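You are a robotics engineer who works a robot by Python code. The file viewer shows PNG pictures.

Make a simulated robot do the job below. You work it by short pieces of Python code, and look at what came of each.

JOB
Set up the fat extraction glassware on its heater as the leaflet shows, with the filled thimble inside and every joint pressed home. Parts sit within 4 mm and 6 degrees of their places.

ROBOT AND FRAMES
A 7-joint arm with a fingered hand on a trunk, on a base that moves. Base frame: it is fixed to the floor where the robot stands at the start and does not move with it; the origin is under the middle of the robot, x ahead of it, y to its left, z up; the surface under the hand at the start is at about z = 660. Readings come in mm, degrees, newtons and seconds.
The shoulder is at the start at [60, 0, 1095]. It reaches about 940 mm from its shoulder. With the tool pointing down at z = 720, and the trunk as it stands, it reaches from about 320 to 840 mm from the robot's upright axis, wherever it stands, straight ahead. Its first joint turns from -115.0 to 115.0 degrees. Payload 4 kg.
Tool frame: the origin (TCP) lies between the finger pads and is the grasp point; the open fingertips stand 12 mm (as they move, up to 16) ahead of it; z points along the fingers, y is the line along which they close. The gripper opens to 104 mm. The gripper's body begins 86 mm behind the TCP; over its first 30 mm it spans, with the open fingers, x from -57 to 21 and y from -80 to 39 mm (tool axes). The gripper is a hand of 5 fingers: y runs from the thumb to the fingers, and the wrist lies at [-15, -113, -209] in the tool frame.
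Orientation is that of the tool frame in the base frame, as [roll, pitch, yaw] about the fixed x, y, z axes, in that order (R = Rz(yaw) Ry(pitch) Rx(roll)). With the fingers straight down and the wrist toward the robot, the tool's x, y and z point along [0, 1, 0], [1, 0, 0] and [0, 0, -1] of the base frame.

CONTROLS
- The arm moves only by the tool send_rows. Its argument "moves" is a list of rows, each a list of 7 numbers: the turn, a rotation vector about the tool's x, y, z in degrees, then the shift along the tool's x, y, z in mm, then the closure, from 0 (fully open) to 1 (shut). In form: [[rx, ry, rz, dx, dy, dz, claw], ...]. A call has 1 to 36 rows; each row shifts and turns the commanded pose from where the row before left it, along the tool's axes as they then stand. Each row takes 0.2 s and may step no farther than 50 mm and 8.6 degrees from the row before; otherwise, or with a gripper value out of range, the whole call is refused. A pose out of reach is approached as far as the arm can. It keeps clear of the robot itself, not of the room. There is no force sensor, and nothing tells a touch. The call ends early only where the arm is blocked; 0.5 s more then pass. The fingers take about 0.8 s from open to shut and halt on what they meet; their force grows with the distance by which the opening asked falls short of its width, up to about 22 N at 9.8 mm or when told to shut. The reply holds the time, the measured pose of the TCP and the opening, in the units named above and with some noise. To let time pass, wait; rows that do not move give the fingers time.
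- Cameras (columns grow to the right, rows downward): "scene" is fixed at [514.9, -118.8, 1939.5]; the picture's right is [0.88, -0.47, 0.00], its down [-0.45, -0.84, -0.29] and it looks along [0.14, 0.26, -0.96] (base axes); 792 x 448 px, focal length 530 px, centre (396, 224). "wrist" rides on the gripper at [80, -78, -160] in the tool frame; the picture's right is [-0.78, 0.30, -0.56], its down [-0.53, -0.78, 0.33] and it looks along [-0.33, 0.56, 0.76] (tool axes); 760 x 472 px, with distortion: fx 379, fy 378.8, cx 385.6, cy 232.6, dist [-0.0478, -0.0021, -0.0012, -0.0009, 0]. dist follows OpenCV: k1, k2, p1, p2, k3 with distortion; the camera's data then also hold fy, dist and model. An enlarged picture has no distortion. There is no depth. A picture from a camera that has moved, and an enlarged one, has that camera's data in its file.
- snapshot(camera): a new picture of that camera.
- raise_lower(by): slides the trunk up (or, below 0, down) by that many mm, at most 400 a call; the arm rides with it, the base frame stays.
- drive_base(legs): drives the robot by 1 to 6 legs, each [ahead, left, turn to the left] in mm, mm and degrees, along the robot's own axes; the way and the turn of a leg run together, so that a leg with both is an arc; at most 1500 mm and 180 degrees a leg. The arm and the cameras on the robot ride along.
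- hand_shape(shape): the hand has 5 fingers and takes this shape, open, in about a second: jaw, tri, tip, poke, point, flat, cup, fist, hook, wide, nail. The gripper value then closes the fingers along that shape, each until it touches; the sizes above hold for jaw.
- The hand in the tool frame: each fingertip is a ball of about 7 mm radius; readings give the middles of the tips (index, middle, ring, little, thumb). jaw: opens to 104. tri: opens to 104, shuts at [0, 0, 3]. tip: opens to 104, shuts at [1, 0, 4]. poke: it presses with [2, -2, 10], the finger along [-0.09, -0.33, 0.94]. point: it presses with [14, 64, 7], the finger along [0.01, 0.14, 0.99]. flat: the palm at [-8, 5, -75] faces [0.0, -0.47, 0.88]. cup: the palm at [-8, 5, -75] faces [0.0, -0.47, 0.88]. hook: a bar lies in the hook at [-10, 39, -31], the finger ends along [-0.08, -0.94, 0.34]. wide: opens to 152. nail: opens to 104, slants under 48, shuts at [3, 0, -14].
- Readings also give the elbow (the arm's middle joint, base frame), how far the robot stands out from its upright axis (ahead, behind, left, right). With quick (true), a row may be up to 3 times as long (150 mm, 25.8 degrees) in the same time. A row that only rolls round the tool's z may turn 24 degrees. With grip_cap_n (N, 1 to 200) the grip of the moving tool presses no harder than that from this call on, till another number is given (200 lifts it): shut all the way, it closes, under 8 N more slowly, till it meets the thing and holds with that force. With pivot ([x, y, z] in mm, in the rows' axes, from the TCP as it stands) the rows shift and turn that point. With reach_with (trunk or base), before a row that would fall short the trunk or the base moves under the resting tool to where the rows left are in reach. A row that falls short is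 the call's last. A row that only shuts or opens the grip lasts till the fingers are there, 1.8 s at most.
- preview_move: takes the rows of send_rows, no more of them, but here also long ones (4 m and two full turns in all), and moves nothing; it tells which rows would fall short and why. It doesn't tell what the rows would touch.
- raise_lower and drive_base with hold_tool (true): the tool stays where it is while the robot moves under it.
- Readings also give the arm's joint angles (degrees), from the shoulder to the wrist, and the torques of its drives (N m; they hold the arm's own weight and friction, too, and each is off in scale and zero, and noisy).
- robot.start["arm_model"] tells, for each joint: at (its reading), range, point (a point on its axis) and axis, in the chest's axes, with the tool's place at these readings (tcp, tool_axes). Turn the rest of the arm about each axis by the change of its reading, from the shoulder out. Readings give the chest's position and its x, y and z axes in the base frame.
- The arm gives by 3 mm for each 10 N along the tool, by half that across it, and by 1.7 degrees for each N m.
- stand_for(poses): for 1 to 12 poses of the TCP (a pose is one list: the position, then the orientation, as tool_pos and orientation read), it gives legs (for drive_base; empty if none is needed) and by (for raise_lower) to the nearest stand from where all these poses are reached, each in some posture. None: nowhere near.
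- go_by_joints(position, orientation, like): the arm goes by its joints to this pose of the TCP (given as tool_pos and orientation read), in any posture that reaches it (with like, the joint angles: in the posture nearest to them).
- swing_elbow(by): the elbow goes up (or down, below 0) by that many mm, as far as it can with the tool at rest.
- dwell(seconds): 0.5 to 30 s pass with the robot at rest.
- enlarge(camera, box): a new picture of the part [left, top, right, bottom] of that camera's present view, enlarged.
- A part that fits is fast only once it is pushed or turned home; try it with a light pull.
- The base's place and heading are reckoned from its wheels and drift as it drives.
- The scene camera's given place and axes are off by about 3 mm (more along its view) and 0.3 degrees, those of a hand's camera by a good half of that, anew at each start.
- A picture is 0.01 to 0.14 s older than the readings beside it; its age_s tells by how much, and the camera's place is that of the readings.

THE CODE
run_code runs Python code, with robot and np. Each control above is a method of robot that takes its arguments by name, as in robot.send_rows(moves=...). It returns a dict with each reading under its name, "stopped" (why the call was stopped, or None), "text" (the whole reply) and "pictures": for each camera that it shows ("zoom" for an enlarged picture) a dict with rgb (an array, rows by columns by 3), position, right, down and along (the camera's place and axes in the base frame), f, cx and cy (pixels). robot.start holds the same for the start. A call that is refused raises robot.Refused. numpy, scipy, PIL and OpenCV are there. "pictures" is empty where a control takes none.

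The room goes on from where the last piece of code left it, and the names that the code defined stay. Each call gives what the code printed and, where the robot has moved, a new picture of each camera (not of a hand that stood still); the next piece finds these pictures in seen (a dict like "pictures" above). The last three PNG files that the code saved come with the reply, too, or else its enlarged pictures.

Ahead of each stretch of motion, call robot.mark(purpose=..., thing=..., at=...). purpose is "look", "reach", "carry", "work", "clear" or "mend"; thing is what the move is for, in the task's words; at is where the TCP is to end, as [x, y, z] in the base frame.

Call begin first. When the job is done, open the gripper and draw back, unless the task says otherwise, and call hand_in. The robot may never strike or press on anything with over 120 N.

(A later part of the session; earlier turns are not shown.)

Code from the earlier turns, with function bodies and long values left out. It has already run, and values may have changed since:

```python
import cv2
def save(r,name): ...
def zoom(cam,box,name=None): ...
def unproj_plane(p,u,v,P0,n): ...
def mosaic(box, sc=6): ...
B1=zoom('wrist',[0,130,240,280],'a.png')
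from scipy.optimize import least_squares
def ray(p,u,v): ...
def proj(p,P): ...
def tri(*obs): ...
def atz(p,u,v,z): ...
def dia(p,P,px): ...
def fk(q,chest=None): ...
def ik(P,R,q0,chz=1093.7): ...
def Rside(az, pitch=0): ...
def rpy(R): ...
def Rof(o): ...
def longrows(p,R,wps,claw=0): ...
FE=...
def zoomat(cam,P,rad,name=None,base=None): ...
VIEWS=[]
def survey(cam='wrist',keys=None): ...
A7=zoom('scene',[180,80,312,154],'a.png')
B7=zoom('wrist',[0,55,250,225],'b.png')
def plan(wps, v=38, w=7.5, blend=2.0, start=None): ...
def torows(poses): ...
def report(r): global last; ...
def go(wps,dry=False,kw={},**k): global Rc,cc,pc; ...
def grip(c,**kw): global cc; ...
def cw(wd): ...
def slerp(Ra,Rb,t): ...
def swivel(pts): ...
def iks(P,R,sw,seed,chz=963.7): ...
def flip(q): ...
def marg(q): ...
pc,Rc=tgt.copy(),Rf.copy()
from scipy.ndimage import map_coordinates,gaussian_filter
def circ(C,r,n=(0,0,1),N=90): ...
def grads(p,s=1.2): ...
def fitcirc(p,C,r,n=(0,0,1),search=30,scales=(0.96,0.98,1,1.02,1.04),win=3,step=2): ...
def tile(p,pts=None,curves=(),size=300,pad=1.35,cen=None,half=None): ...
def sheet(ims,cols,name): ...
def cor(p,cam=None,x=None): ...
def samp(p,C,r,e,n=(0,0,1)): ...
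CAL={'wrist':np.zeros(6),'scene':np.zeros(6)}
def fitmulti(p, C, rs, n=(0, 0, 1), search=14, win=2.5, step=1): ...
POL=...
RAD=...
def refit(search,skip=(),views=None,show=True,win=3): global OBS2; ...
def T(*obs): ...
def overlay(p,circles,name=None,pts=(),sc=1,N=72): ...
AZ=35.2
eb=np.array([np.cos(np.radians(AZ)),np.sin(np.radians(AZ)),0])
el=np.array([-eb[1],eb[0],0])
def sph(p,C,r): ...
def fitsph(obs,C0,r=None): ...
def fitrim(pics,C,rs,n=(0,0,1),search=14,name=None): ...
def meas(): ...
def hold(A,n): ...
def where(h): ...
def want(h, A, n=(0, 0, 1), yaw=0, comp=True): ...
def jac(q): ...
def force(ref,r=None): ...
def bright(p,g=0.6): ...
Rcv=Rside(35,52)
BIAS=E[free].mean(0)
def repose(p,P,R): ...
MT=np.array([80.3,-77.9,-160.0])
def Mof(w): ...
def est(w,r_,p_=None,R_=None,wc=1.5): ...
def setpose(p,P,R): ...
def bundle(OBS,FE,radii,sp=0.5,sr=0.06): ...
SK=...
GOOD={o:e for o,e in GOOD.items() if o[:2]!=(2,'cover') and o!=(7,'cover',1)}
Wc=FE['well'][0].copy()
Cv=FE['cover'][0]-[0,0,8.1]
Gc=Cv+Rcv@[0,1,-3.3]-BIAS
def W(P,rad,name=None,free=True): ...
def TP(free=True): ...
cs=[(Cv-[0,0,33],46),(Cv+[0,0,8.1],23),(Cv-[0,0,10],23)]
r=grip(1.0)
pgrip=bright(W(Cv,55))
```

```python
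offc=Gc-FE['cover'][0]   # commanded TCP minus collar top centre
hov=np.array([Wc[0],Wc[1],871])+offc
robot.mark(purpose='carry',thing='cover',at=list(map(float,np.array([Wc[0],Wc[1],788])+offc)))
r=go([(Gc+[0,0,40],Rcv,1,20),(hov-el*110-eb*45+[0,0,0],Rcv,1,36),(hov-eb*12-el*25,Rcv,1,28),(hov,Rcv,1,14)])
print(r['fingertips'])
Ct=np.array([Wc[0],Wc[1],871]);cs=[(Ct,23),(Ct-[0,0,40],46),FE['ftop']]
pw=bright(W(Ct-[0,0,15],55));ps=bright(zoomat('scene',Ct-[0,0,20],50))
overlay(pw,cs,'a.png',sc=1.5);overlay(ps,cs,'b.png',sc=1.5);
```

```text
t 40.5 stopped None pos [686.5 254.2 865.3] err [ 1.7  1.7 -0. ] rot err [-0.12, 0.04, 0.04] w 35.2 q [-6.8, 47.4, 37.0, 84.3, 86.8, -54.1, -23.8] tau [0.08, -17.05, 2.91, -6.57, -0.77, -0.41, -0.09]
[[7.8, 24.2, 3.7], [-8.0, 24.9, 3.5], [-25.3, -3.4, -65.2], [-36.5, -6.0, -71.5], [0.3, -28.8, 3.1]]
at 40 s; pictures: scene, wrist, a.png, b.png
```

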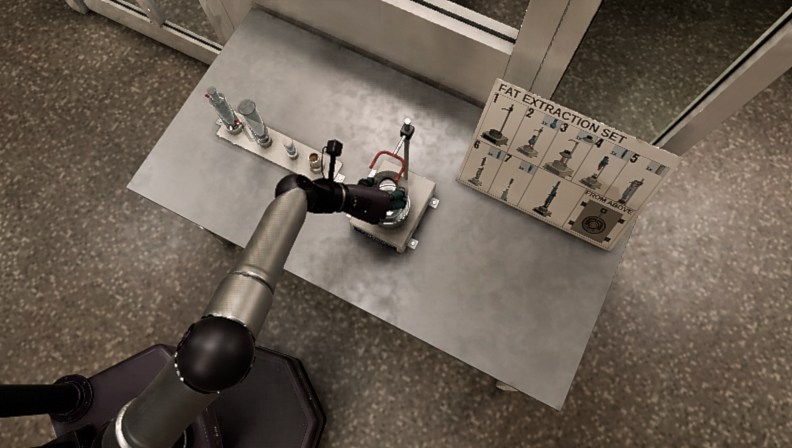

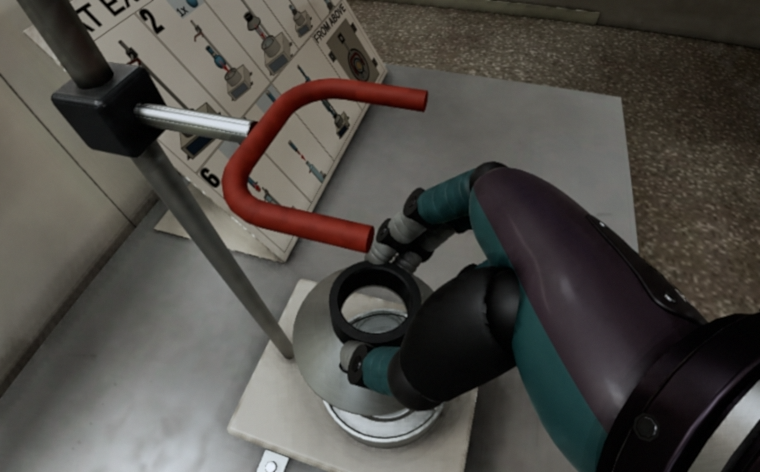

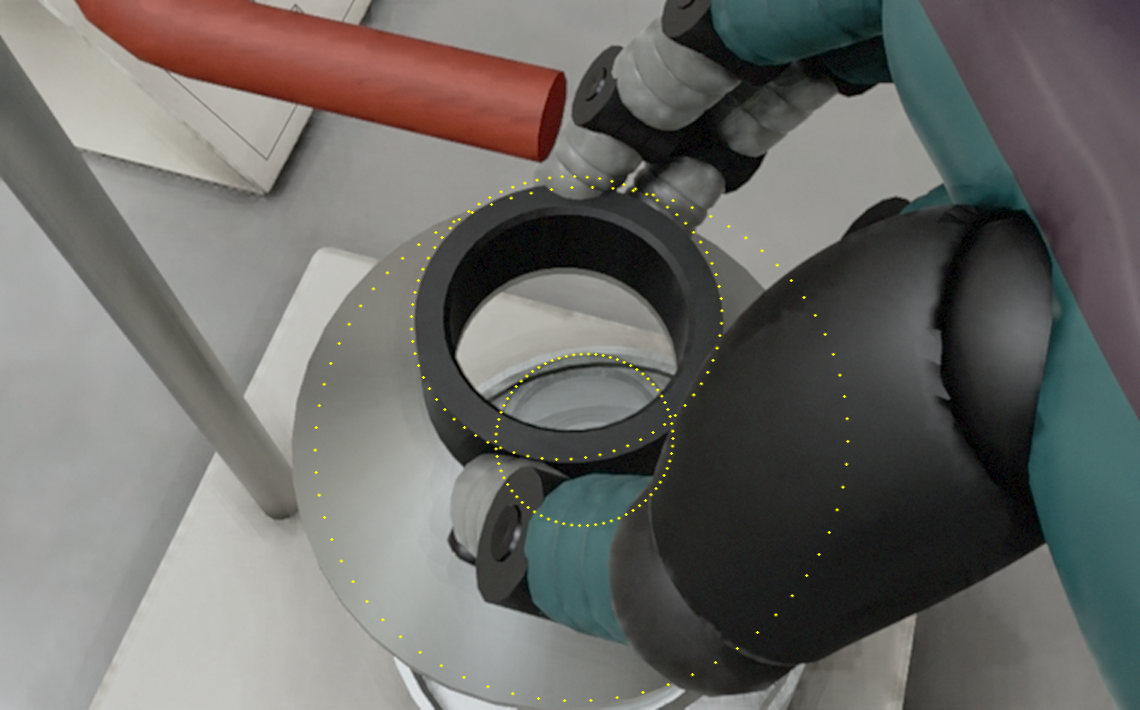

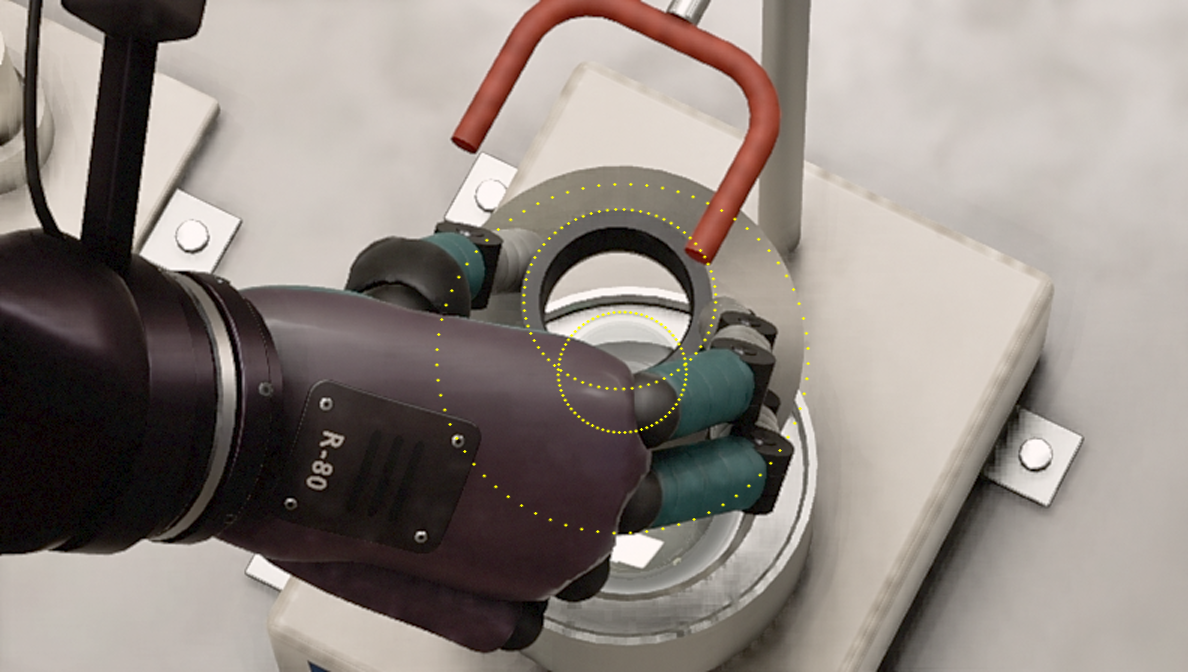

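```python
def nvec(t): n=np.array([np.tan(np.radians(t[0])),np.tan(np.radians(t[1])),1.]);return n/np.linalg.norm(n)
def fitbody(obs,C0,t0=(0,0),prior=0.01,loss='linear',lines=()):
    # obs: (picture, r, dz, points); lines: (picture, r, points) silhouette points of a cylinder
    ob=[(cor(p),r,dz,np.array(e,float)) for p,r,dz,e in obs if len(e)]
    ln=[([ray(cor(p),*u) for u in e],r,p) for p,r,e in lines]
    def f(x):
        n=nvec(x[3:]);out=[samp(p,x[:3]+n*dz,r,e,n) for p,r,dz,e in ob]
        for rs,r,p in ln:
            for o,d in rs:
                c=np.cross(d,n);c/=np.linalg.norm(c);out.append([(abs((x[:3]-o)@c)-r)*p['f']/np.linalg.norm(x[:3]-o)])
        return np.concatenate(out+[prior*(x-np.r_[C0,t0])])
    s=least_squares(f,np.r_[C0,t0],loss=loss);sd=np.sqrt(np.diag(np.linalg.inv(s.jac.T@s.jac)))
    print('C',s.x[:3],'tilt',np.round(s.x[3:],2).tolist(),'sd',np.round(sd,2).tolist(),'res',np.round(np.median(np.abs(s.fun[:-5])),2),np.round(np.abs(s.fun).max(),1))
    return s.x[:3],nvec(s.x[3:])
S=lambda L,s=1.5,o=(0,0):(np.array(L,float)+o+0.5)/s-0.5
obs=[(pw,22.9,0,S([(415,320),(440,240),(500,198),(535,187),(690,228),(722,315),(700,385),(640,440),(565,462),(490,445),(432,390)])),
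(pw,46,-40,S([(293,450),(305,375),(345,305),(400,250),(320,570),(380,645),(470,695),(760,290),(730,255)])),
(ps,46,-40,S([(620,165),(540,180),(700,185),(790,280),(803,340),(797,395)])),(ps,22.9,0,S([(620,210),(524,300),(560,230),(680,232),(716,295)]))]
C,n=fitbody(obs,Ct)
def edges(p,C,r,n,pol=0,win=3,N=90,thr=1.0):
    p=cor(p);uv=proj(p,circ(C,r,n,N));c=uv.mean(0);tg=np.roll(uv,-1,0)-np.roll(uv,1,0);nr=np.c_[tg[:,1],-tg[:,0]];nr/=np.linalg.norm(nr,axis=1)[:,None];nr*=np.sign(((uv-c)*nr).sum(1))[:,None]
    gx,gy=grads(p,1.0);ts=np.linspace(-win,win,int(8*win)+1);X=uv[:,0,None]+nr[:,0,None]*ts;Y=uv[:,1,None]+nr[:,1,None]*ts
    G=map_coordinates(gx,[Y,X],order=1)*nr[:,0,None]+map_coordinates(gy,[Y,X],order=1)*nr[:,1,None];G=np.abs(G) if pol==0 else G*pol
    j=G.argmax(1);ok=(j>0)&(j<len(ts)-1)&(G.max(1)>thr);return np.c_[X[np.arange(N),j],Y[np.arange(N),j]][ok]
def tl(n): return np.degrees(np.arctan2(n[:2],n[2]))
def refine(pics,C,n,model,win=3,it=2):
    for i in range(it):
        C,n=fitbody([(p,r,dz,edges(p,C+n*dz,r,n,pol,win)) for p in pics for r,dz,pol in model],C,tl(n),loss='cauchy')
    return C,n
MC=[(22.9,0,0),(46,-40,0)]
C,n=refine([pw,ps],C,n,MC)
cs=[(C,22.9,n),(C-n*40,46,n),(C-n*17,17.3,n),FE['ftop']]
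overlay(pw,cs,'a.png',sc=1.5);overlay(ps,cs,'b.png',sc=1.5);
```

```text
C [686.6 253.6 870.1] tilt [-1.31, -5.02] sd [0.12, 0.09, 0.25, 0.17, 0.16] res 0.91 4.5
C [686.1 253.6 870.4] tilt [-2.26, -5.0] sd [0.06, 0.04, 0.11, 0.1, 0.09] res 0.37 4.6
C [686.1 253.7 870.4] tilt [-2.43, -4.93] sd [0.06, 0.04, 0.11, 0.09, 0.09] res 0.4 3.0
at 40 s; pictures: a.png, b.png
```

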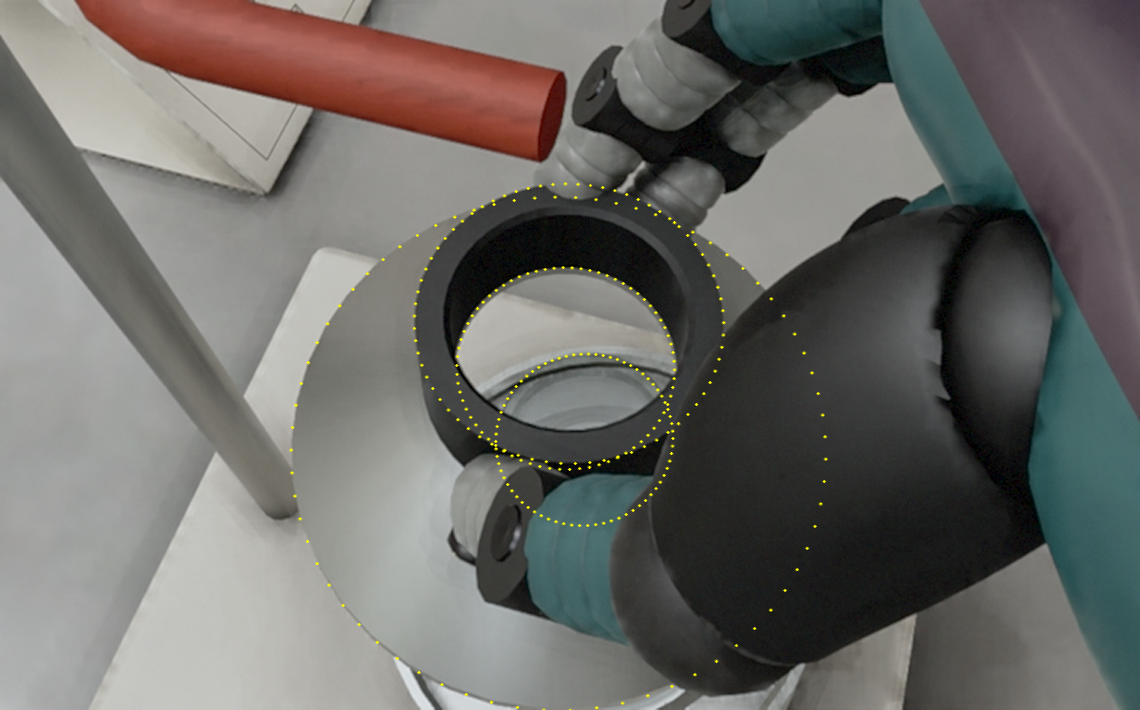

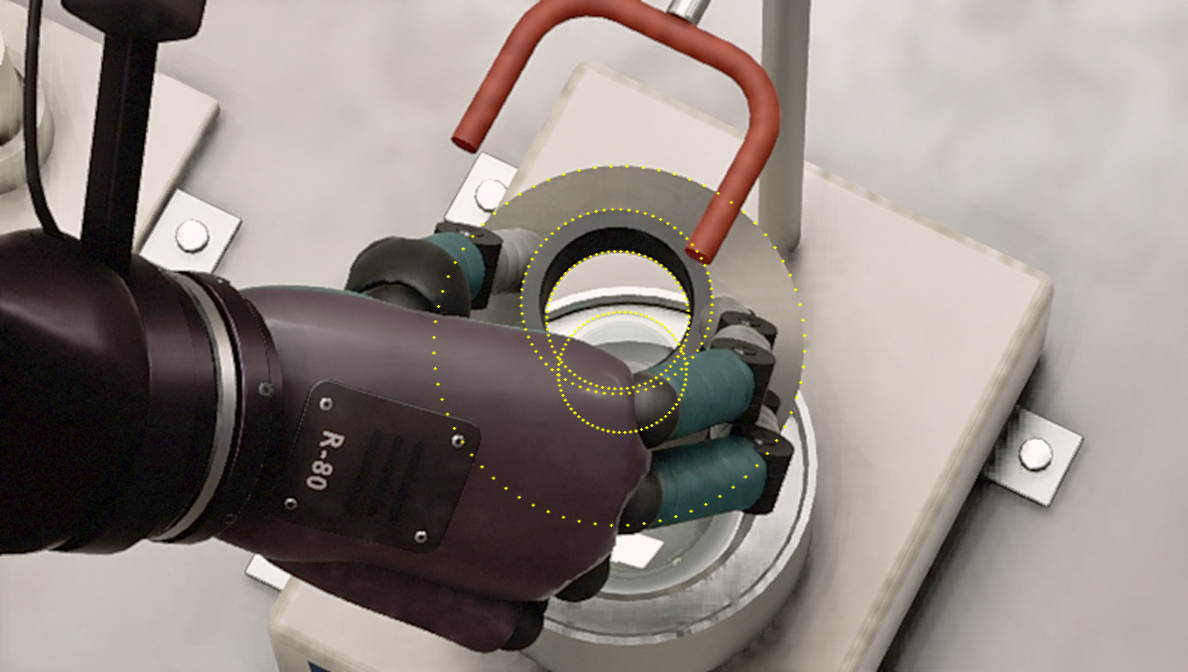

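```python
FREE=True
def meas(): return TP(FREE)
hC=hold(C,n)
P,R=want(hC,[Wc[0],Wc[1],842])
r=go([(P,R,1,10)],w=2.5,blend=1.5)
print(where(hC),r['fingertips'])
C,n=where(hC);n=nvec(n)
pw=bright(W(C-[0,0,15],55));ps=bright(zoomat('scene',C-[0,0,20],50))
C,n=refine([pw,ps],C,n,MC,win=5,it=3)
cs=[(C,22.9,n),(C-n*40,46,n),(C-n*17,17.3,n),(np.array([Wc[0],Wc[1],820]),16)]
overlay(pw,cs,'a.png',sc=1.5);overlay(ps,cs,'b.png',sc=1.5);
```

```text
t 42.5 stopped None pos [685.9 252.5 837.3] err [0.4 0.3 0.2] rot err [0.14, 0.03, 0.05] w 35.2 q [-9.0, 50.9, 35.7, 81.7, 87.4, -57.1, -27.7] tau [0.88, -18.63, 2.52, -5.99, -0.9, -0.33, -0.04]
(array([686.6, 253.3, 842.3]), array([ 0.1, -0.2])) [[7.8, 24.2, 3.7], [-8.0, 24.9, 3.5], [-25.3, -3.4, -65.2], [-36.5, -6.0, -71.5], [0.3, -28.8, 3.1]]
C [686.5 253.4 842.7] tilt [0.01, -0.24] sd [0.07, 0.06, 0.14, 0.09, 0.1] res 0.66 5.1
C [686.5 253.4 842.7] tilt [0.01, -0.21] sd [0.07, 0.06, 0.14, 0.09, 0.1] res 0.66 4.9
C [686.5 253.4 842.7] tilt [0.02, -0.21] sd [0.07, 0.06, 0.14, 0.1, 0.1] res 0.72 4.9
at 42 s; pictures: scene, wrist, a.png, b.png
```

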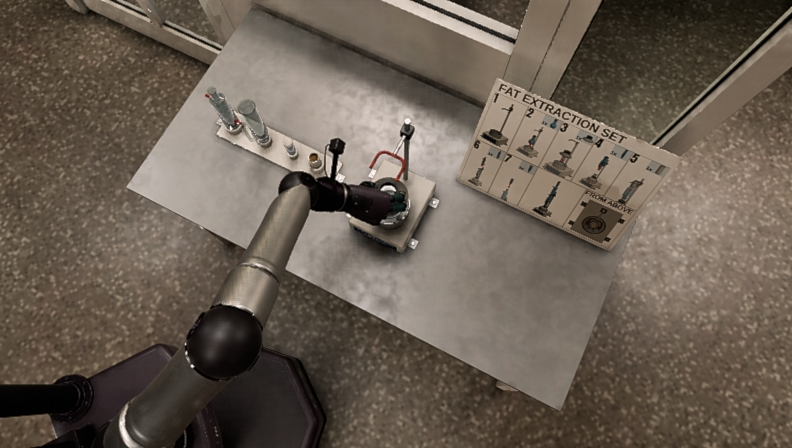

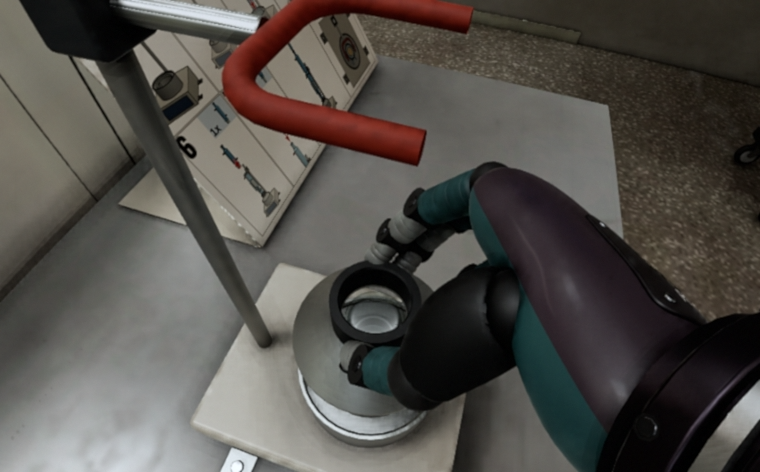

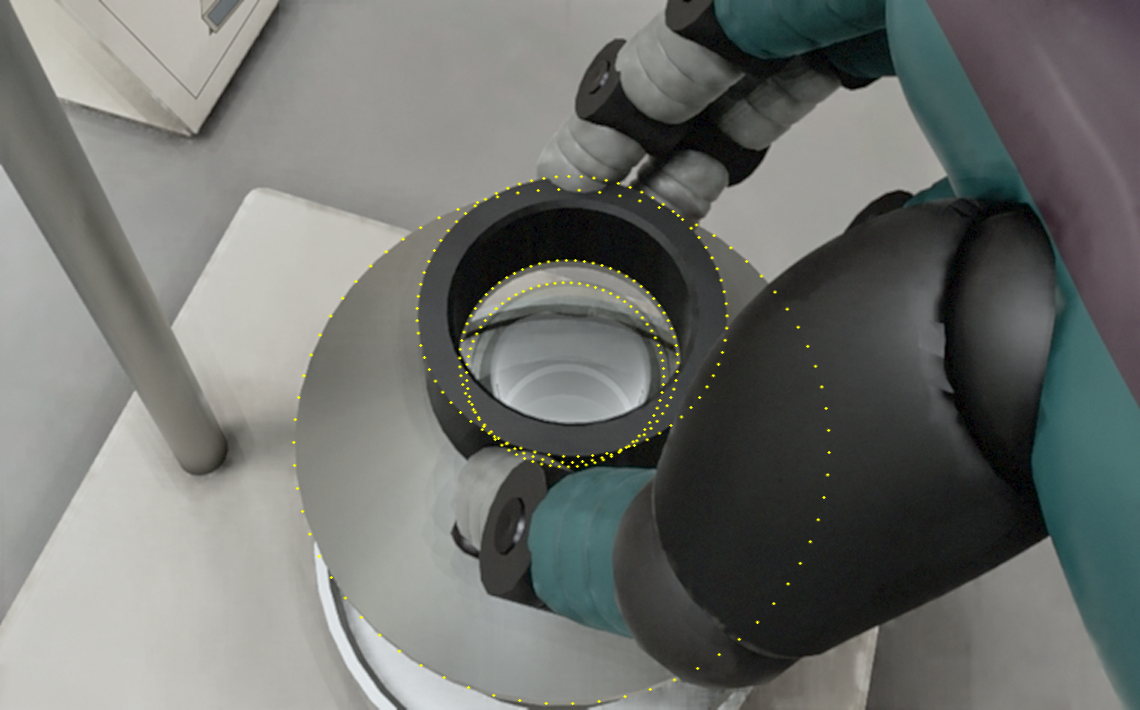

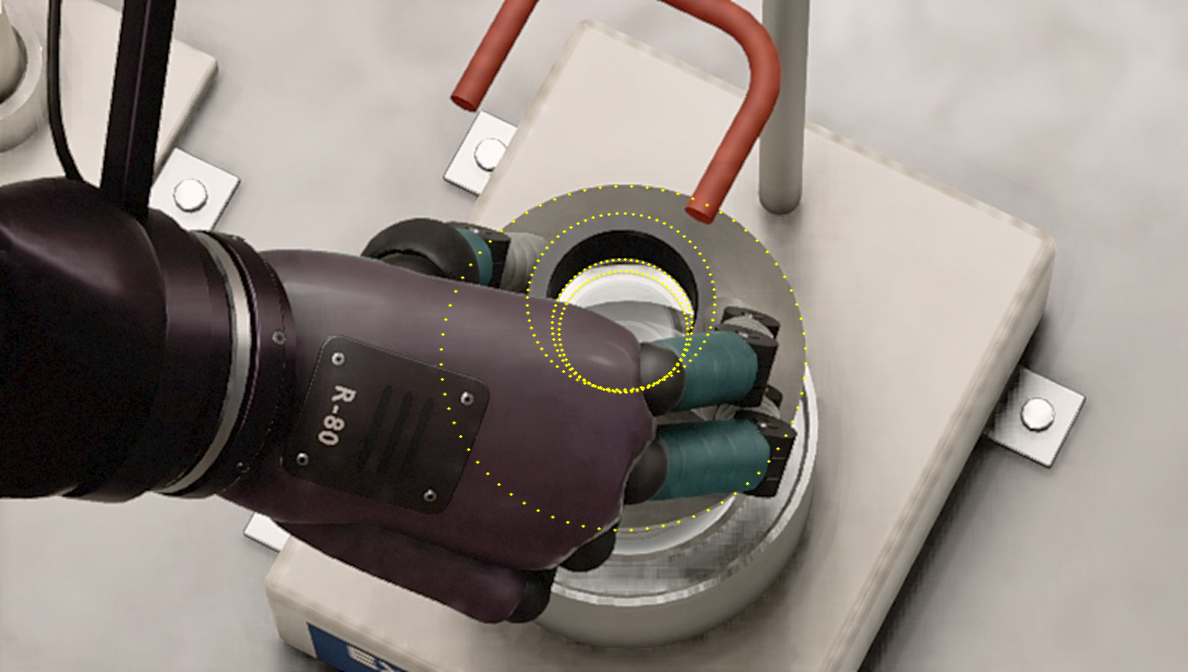

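```python
def H(P): P=np.array(P)-Wc*[1,1,0];return np.array([P@eb,P@el,P[2]])
print('cam',H(pc+Rc@MT),'prong tip',H([658.2,269.7,965.3]))
ref=last;hC=hold(C,n)
P,R=want(hC,[Wc[0],Wc[1],787])
r=go([(P+[0,0,30],R,1,9),(P+[0,0,7],R,1,12),(P+[0,0,-1],R,1,4)],blend=1.5)
FREE=False
print(where(hC),r['fingertips'],force(ref))
C,n=where(hC);n=nvec(n)
pw=bright(W(C-[0,0,15],60,free=False));ps=bright(zoomat('scene',C-[0,0,20],50))
C,n=refine([pw,ps],C,n,MC,win=4,it=2)
cs=[(C,22.9,n),(C-n*40,46,n),(Wc,50)]
overlay(pw,cs,'a.png',sc=1.5);overlay(ps,cs,'b.png',sc=1.5);
```

```text
cam [ -22.3   85.6 1011.1] prong tip [-14.2  29.6 965.3]
t 44.5 stopped None pos [685.2 252.1 781.3] err [-0.6 -0.3  1. ] rot err [-0.3, -0.06, 0.07] w 35.2 q [-11.1, 56.5, 32.5, 81.6, 81.9, -56.0, -21.1] tau [0.97, -16.96, 1.9, -5.63, -0.71, -0.62, -0.06]
(array([686.9, 253. , 787. ]), array([-0.1,  0.4])) [[7.8, 24.2, 3.7], [-8.0, 24.9, 3.5], [-25.3, -3.4, -65.2], [-36.5, -6.0, -71.5], [0.3, -28.8, 3.1]] [0.1 1.2 1.5]
C [686.8 253.  786.9] tilt [-0.36, -0.05] sd [0.07, 0.06, 0.17, 0.18, 0.18] res 1.07 4.7
C [686.8 253.  786.8] tilt [-0.55, -0.34] sd [0.07, 0.06, 0.17, 0.15, 0.15] res 1.06 4.1
at 45 s; pictures: scene, wrist, a.png, b.png
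```

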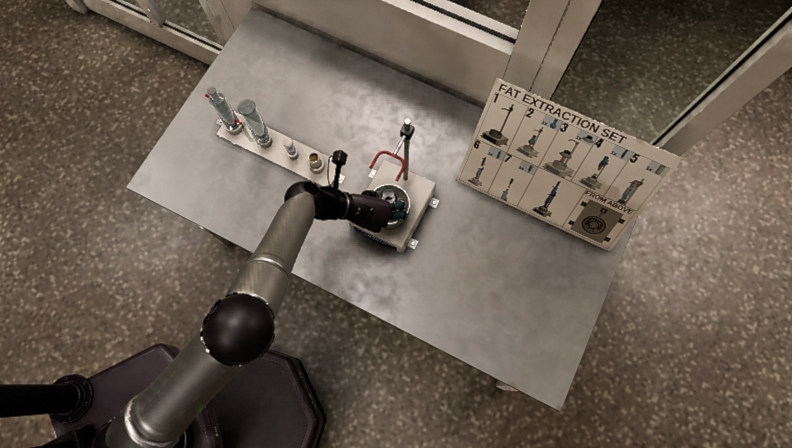

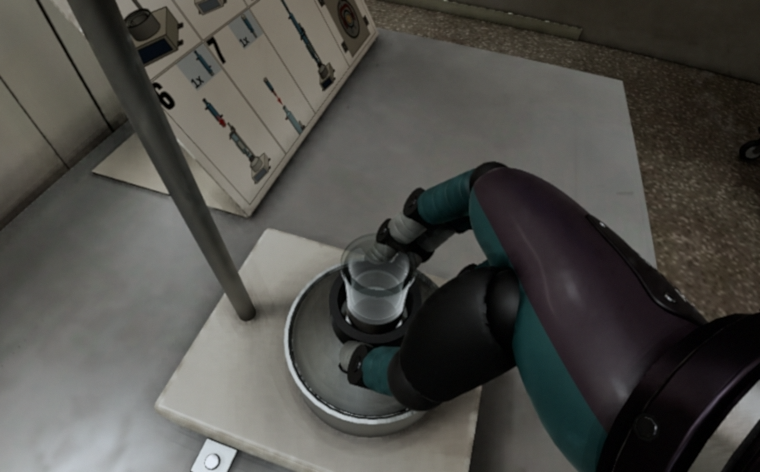

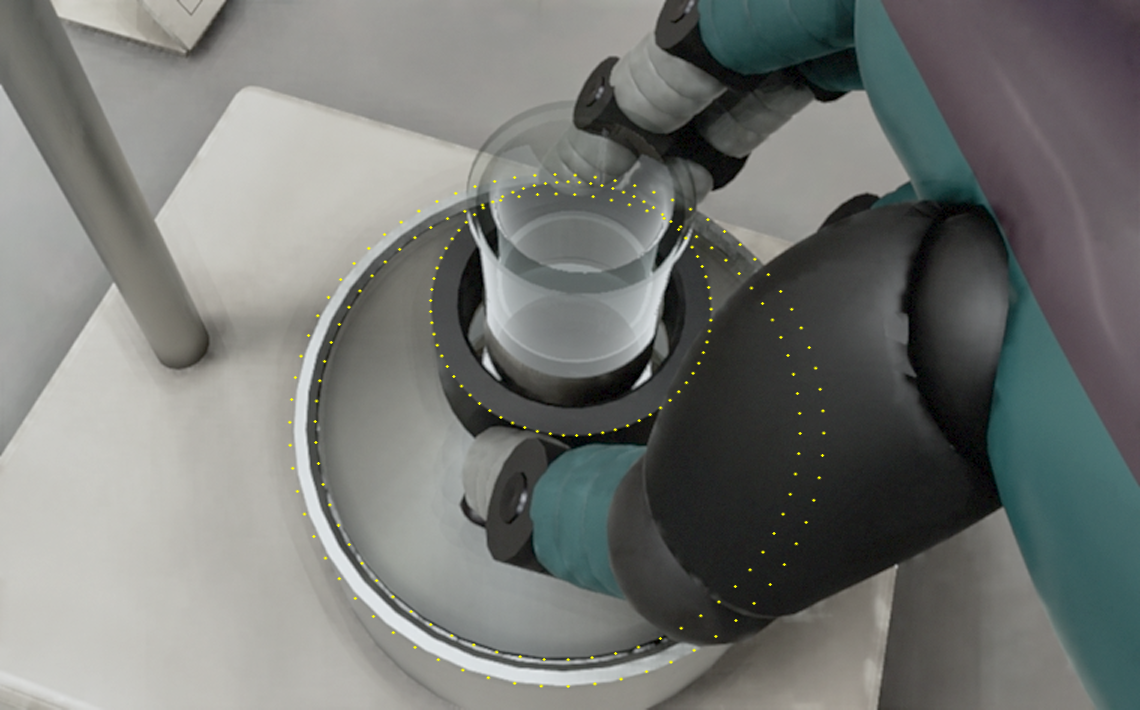

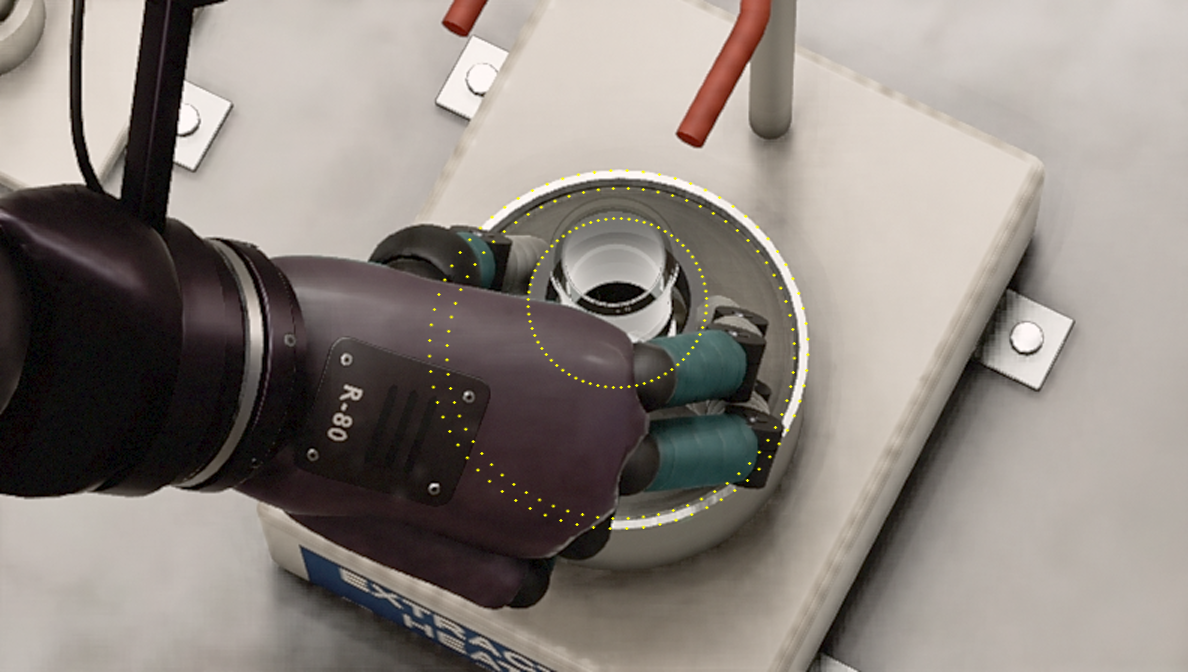

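```python
robot.mark(purpose='work',thing='cover',at=list(map(float,pc-[0,0,1])))
pn=pc.copy()
r=go([(pc+[0,0,-8],None,1,4)],blend=1)
print(where(hC),r['fingertips'],force(ref))
pw=bright(W(C-[0,0,15],60,free=False));ps=bright(zoomat('scene',C-[0,0,20],50))
C,n=refine([pw,ps],C,n,MC,win=4,it=2)
cs=[(C,22.9,n),(C-n*40,46,n),(Wc,50)]
overlay(pw,cs,'a.png',sc=1.5);
```

```text
t 45.4 stopped None pos [685.1 251.2 779.2] err [-0.7 -1.2  6.9] rot err [-0.32, -0.45, 0.1] w 35.5 q [-11.3, 56.8, 32.3, 81.5, 81.2, -56.0, -20.6] tau [0.14, -10.33, 1.13, -1.78, 0.6, 0.35, -0.26]
(array([685.4, 252.9, 785.2]), array([-0.6,  0.4])) [[7.8, 24.2, 3.7], [-8.3, 23.7, 3.2], [-25.3, -3.4, -65.2], [-36.5, -6.0, -71.5], [1.1, -28.7, 2.9]] [-0.3 -0.4 12.3]
C [686.9 253.1 786.6] tilt [-0.96, -0.33] sd [0.12, 0.1, 0.2, 0.16, 0.14] res 1.42 4.9
C [687.  253.3 786.4] tilt [-1.12, 0.04] sd [0.1, 0.09, 0.22, 0.17, 0.15] res 1.43 4.7
at 45 s; pictures: scene, wrist, a.png
```

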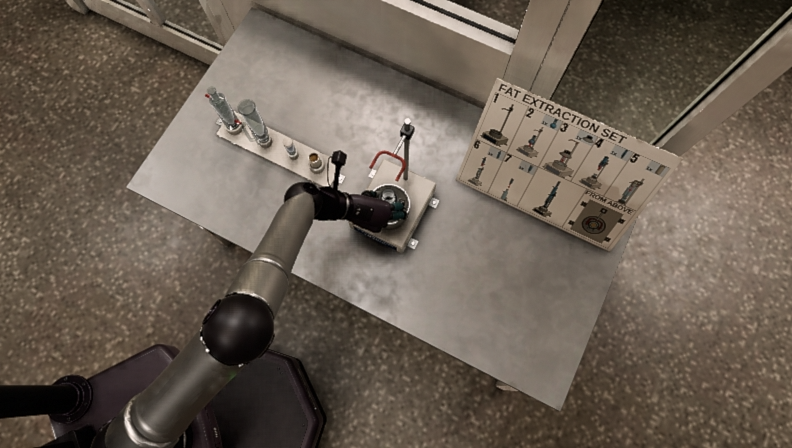

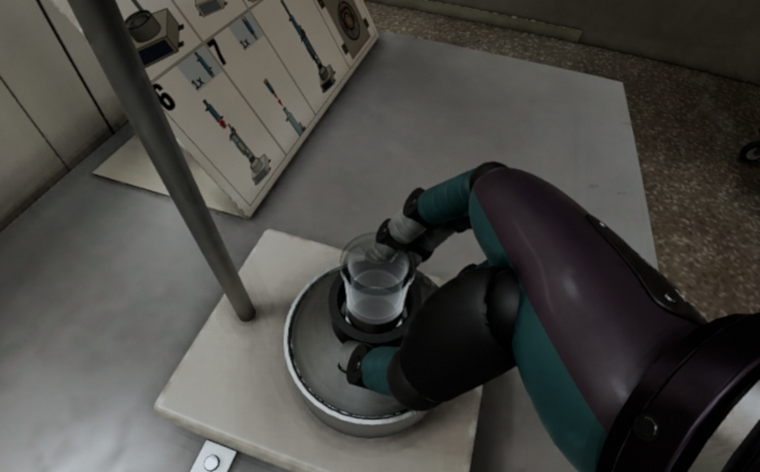

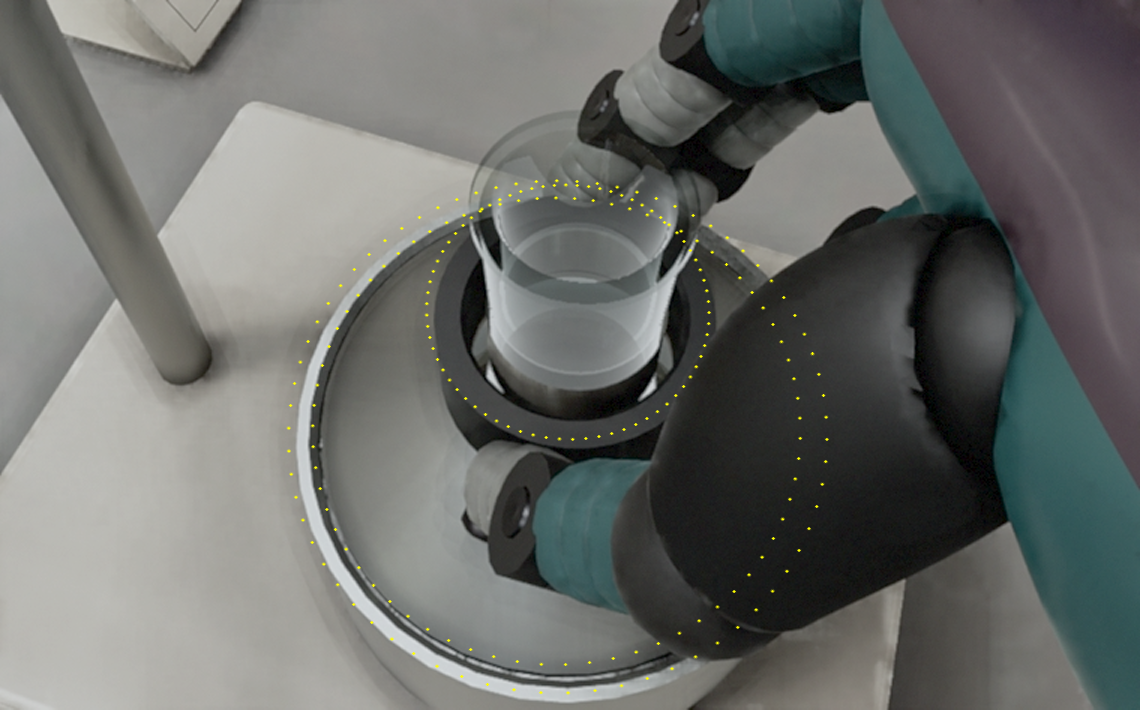

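```python
Et=FE['extr'][0].copy()
def pol(P,C): d=np.array(P)-C;return round(float(np.hypot(d[0],d[1])),1),round(float((np.degrees(np.arctan2(d[1],d[0]))-AZ)%360),1),round(float(P[2]),1)
for nm,ob in [('thin top',[(B1,118,297),(B7,48,304),(A7,433,310)]),('thin bot',[(B1,157,369),(B7,109,417),(A7,472,389)])]:
    X,res=T(*ob);print(nm,X,res,pol(X,Et))
def crop(p,box,s): 
    return cv2.resize(p['rgb'][box[1]:box[3],box[0]:box[2]],None,fx=s,fy=s,interpolation=cv2.INTER_CUBIC)
save(crop(A7,[330,100,590,430],3),'a.png')
save(crop(VIEWS[4]['base'],[0,300,280,472],4),'b.png')
save(crop(VIEWS[3]['base'],[0,200,280,472],3),'c.png')
```

```text
thin top [476.6 558.9 784.2] [0.1, 0.9, 0.9] (26.4, 201.1, 784.2)
thin bot [473.9 554.4 719.1] [0.5, 0.1, 0.6] (31.7, 201.4, 719.1)
at 45 s; pictures: a.png, b.png, c.png
```

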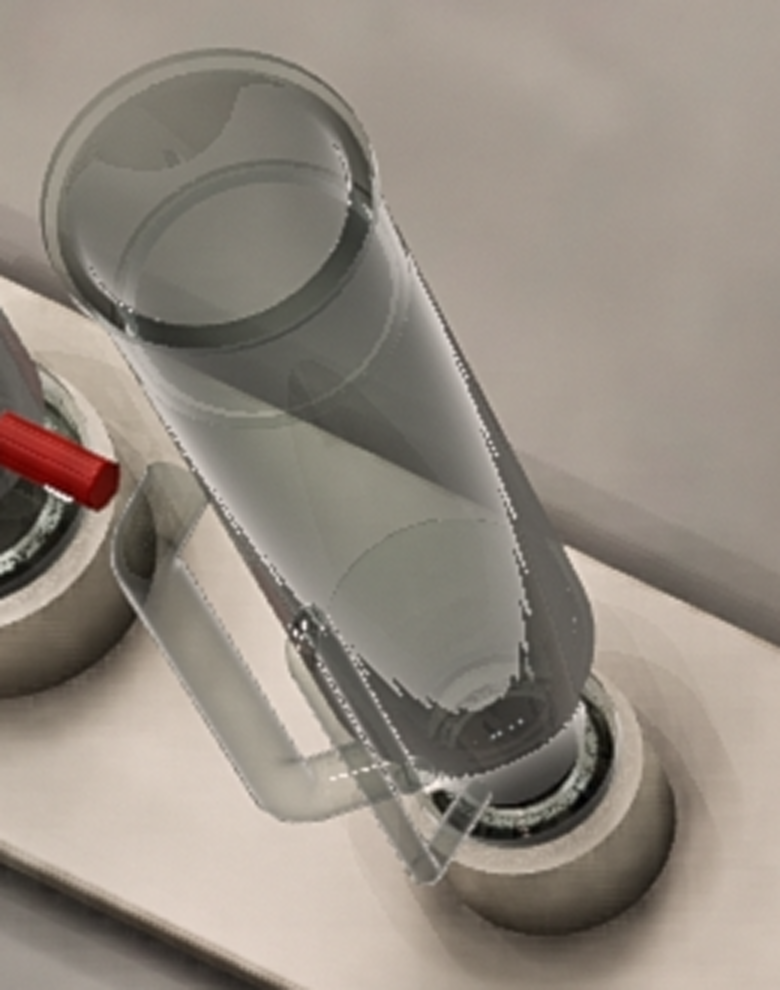

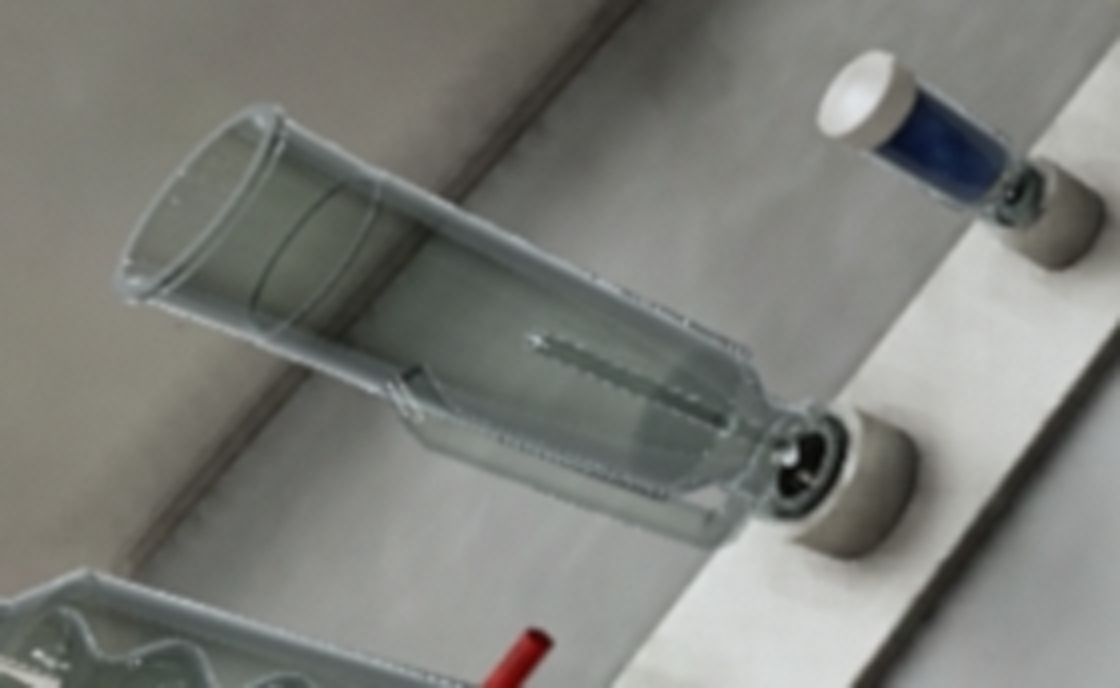

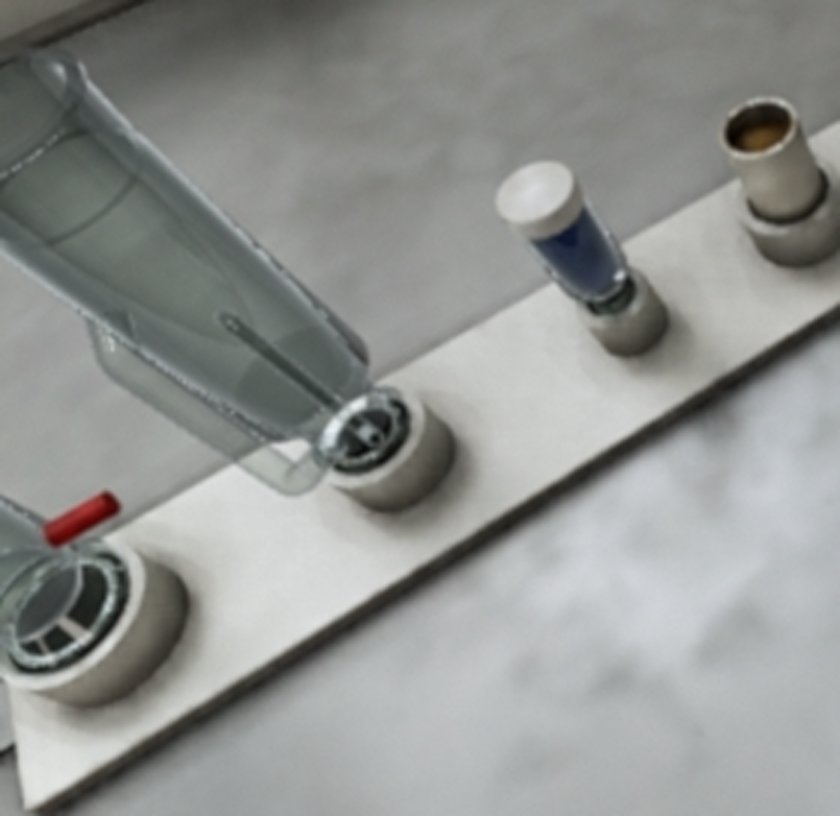

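```python
robot.mark(purpose='clear',thing='cover',at=list(map(float,pn-eb*70+[0,0,35])))
r=go([(pn-[0,0,0.5],None,1,8)],blend=0.5)
r=grip(cw(66));FREE=True
Re=Rside(48,20)
Ge=np.array([Et[0],Et[1],769.])+Re@[0,1,-2.5]-BIAS
hzE=np.array([np.cos(np.radians(48)),np.sin(np.radians(48)),0])
preE=Ge-hzE*70+[0,0,18]
robot.mark(purpose='reach',thing='extractor',at=list(map(float,Ge)))
p1=pc-eb*55+[0,0,30]
r=go([(p1,Rc,cw(66),22),(p1-eb*25+el*110+[0,0,0],slerp(Rc,Re,0.4),cw(66),38),(preE,Re,cw(64),38)])
def survey(cam='wrist',keys=None,free=True):
    base=robot.snapshot(camera=cam)['pictures'][cam]; out={'cam':cam,'base':dict(base)}
    for k,(P,r) in FE.items():
        if keys and k not in keys: continue
        p=zoomat(cam,P,r*1.4+8,base=base)
        if p is not None: out[k]=p
    if cam=='wrist':
        P,R=TP(free)
        for k,p in out.items():
            if k!='cam': setpose(p,P,R)
    VIEWS.append(out); return out
v=survey(keys=['extr','thim','tube','well','cond','ftop']);print(len(VIEWS)-1,v.keys())
E1=W(Et-[0,0,90],105);overlay(E1,[FE['extr']],'a.png',sc=1.6)
overlay(zoomat('scene',Wc+[0,0,20],50),[(Wc,50),(Wc+[0,0,37.5],22.9),(Wc+[0,0,70.7],16)],'b.png',sc=1.5);
```

```text
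t 46.0 stopped None pos [686.9 251.8 781.3] err [ 1.1 -0.6  1.5] rot err [-0.44, -0.29, 0.0] w 34.6 q [-11.2, 56.5, 32.4, 81.6, 81.7, -56.0, -21.1] tau [1.85, -15.89, 1.75, -3.84, -0.09, -0.51, -0.22]
t 47.5 stopped None pos [685.7 251.2 780.6] err [-0.1 -1.2  0.8] rot err [-0.23, -0.01, 0.12] w 66.1 q [-11.0, 56.5, 32.4, 81.8, 81.7, -55.9, -20.9] tau [0.5, -18.37, 2.45, -5.56, -0.74, -0.53, -0.07]
[[8.9, 39.7, 4.2], [-8.5, 39.2, 3.8], [-25.1, -8.0, -55.7], [-36.7, -7.0, -63.3], [-0.1, -40.9, 2.8]]
t 51.0 stopped None pos [440.7 525.1 787.6] err [-2.  -2.2 -0.1] rot err [0.11, 0.27, -0.05] w 64.6 q [-44.3, 66.3, 36.7, 90.6, 52.0, -83.2, 35.5] tau [0.23, -17.85, 3.34, -3.76, -0.85, -1.03, -0.07]
9 dict_keys(['cam', 'base', 'well', 'thim', 'tube', 'extr', 'cond'])
at 51 s; pictures: scene, wrist, a.png, b.png
```

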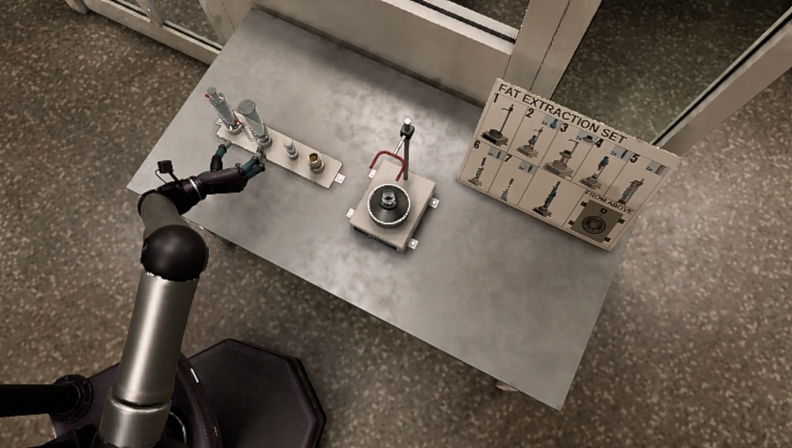

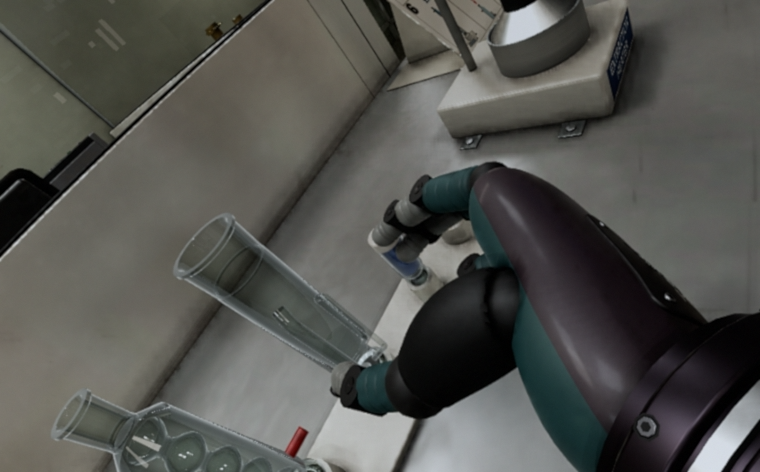

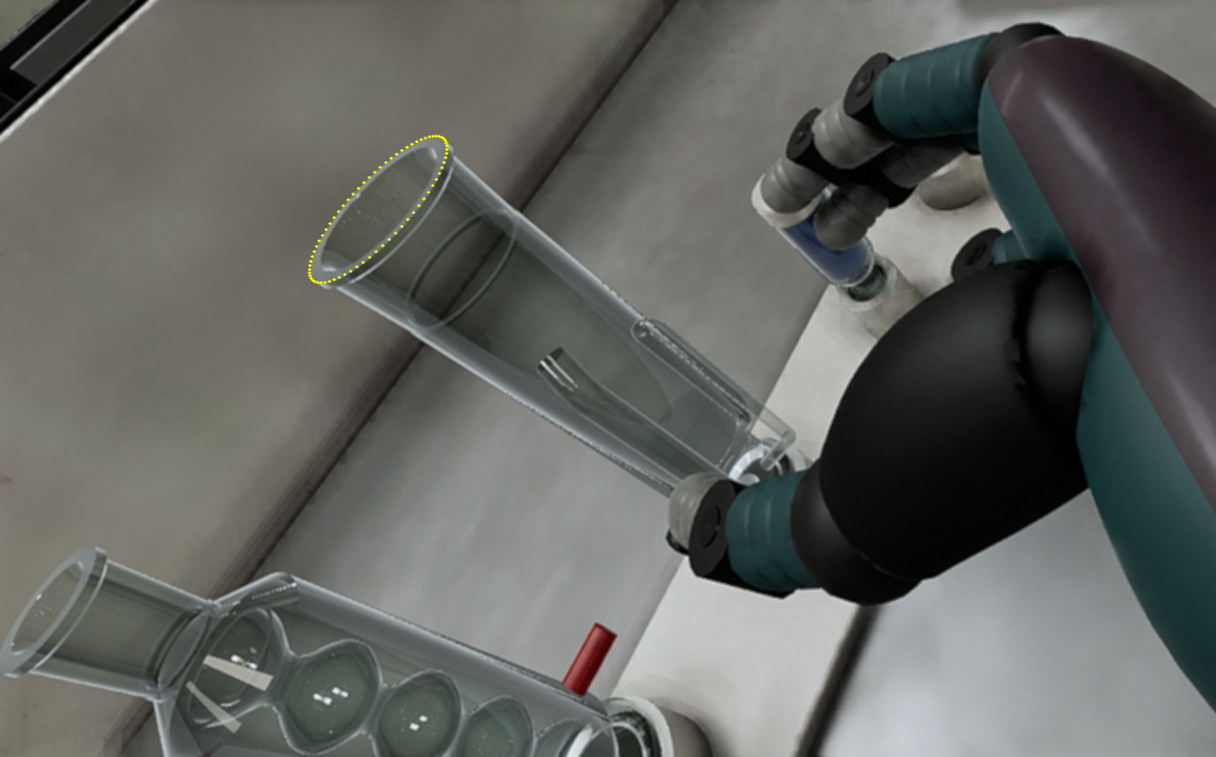

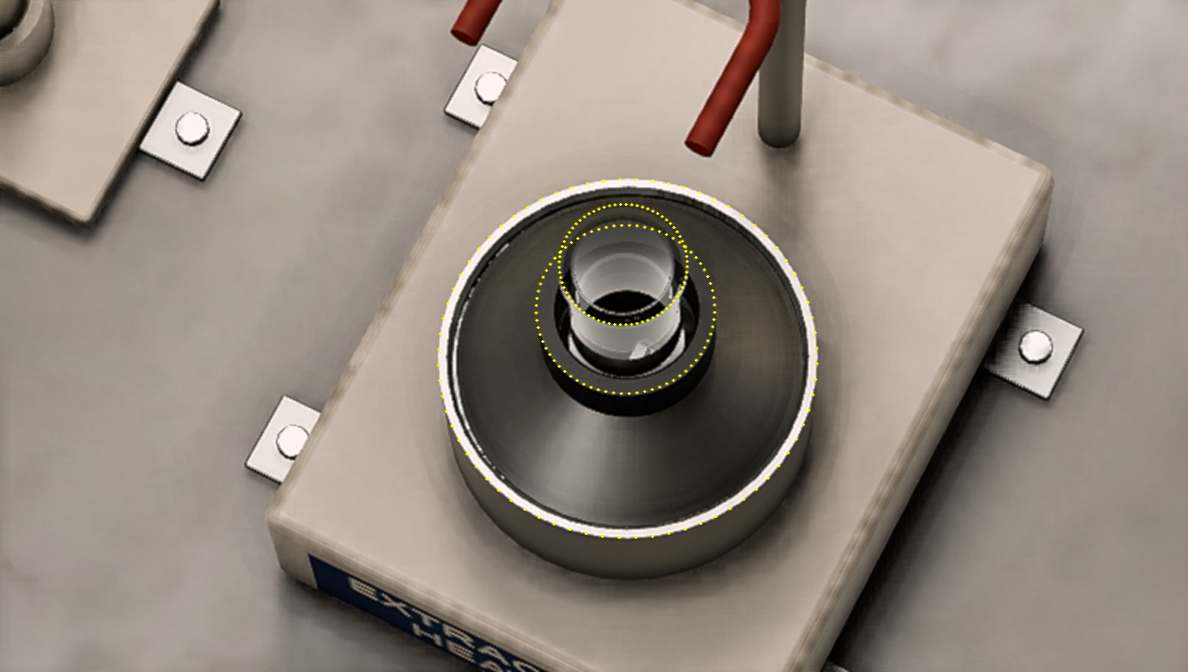

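```python
def elev(p,C,n=(0,0,1),z0=10,z1=-200,hw=45,s=5,grid=True):
    p=cor(p);n=np.array(n,float);C=np.array(C,float);d=C-p['position'];a=np.cross(d,n);a/=np.linalg.norm(a)
    U,V=np.meshgrid(np.arange(-hw*s,hw*s+1)/s,z0-np.arange(0,(z0-z1)*s+1)/s)
    uv=proj(p,C+U.reshape(-1,1)*a+V.reshape(-1,1)*n).astype(np.float32)
    im=cv2.remap(p['rgb'],uv[:,0].reshape(U.shape),uv[:,1].reshape(U.shape),cv2.INTER_CUBIC).copy()
    if grid:
        for z in range(int(np.ceil(z1/10)*10),int(z0)+1,10):
            y=int((z0-z)*s);cv2.line(im,(0,y),(12,y),(255,255,0),1);cv2.putText(im,str(z),(14,y+4),0,0.38,(255,255,0),1)
            for u in range(-40,41,10): 
                if abs(u)<hw-8: cv2.circle(im,(int((hw+u)*s),y),1,(255,0,255) if u else (0,255,255),-1)
    return im
E2=W(Et-[0,0,75],85);E3=W(Et-[0,0,15],35)
Cd=np.array([439.5,654.5,850])
K1=W(Cd-[0,0,60],70);K2=W(Cd-[0,0,12],25)
print(T((A7,191,69),(K1,*proj(cor(K1),Cd)[0])))
save(np.hstack([elev(bright(E2,.8),Et),elev(bright(A7,.9),Et),elev(bright(VIEWS[4]['base'],.8),Et),elev(bright(VIEWS[5]['base'],.8),Et)]),'a.png')
overlay(K2,[(Cd,12)],'b.png');overlay(E3,[FE['extr'],(Et-[0,0,27],18),(Et-[0,0,27],20)],'c.png');
```

```text
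(array([437.5, 654.7, 851.4]), [1.9, 1.9])
at 51 s; pictures: a.png, b.png, c.png
```

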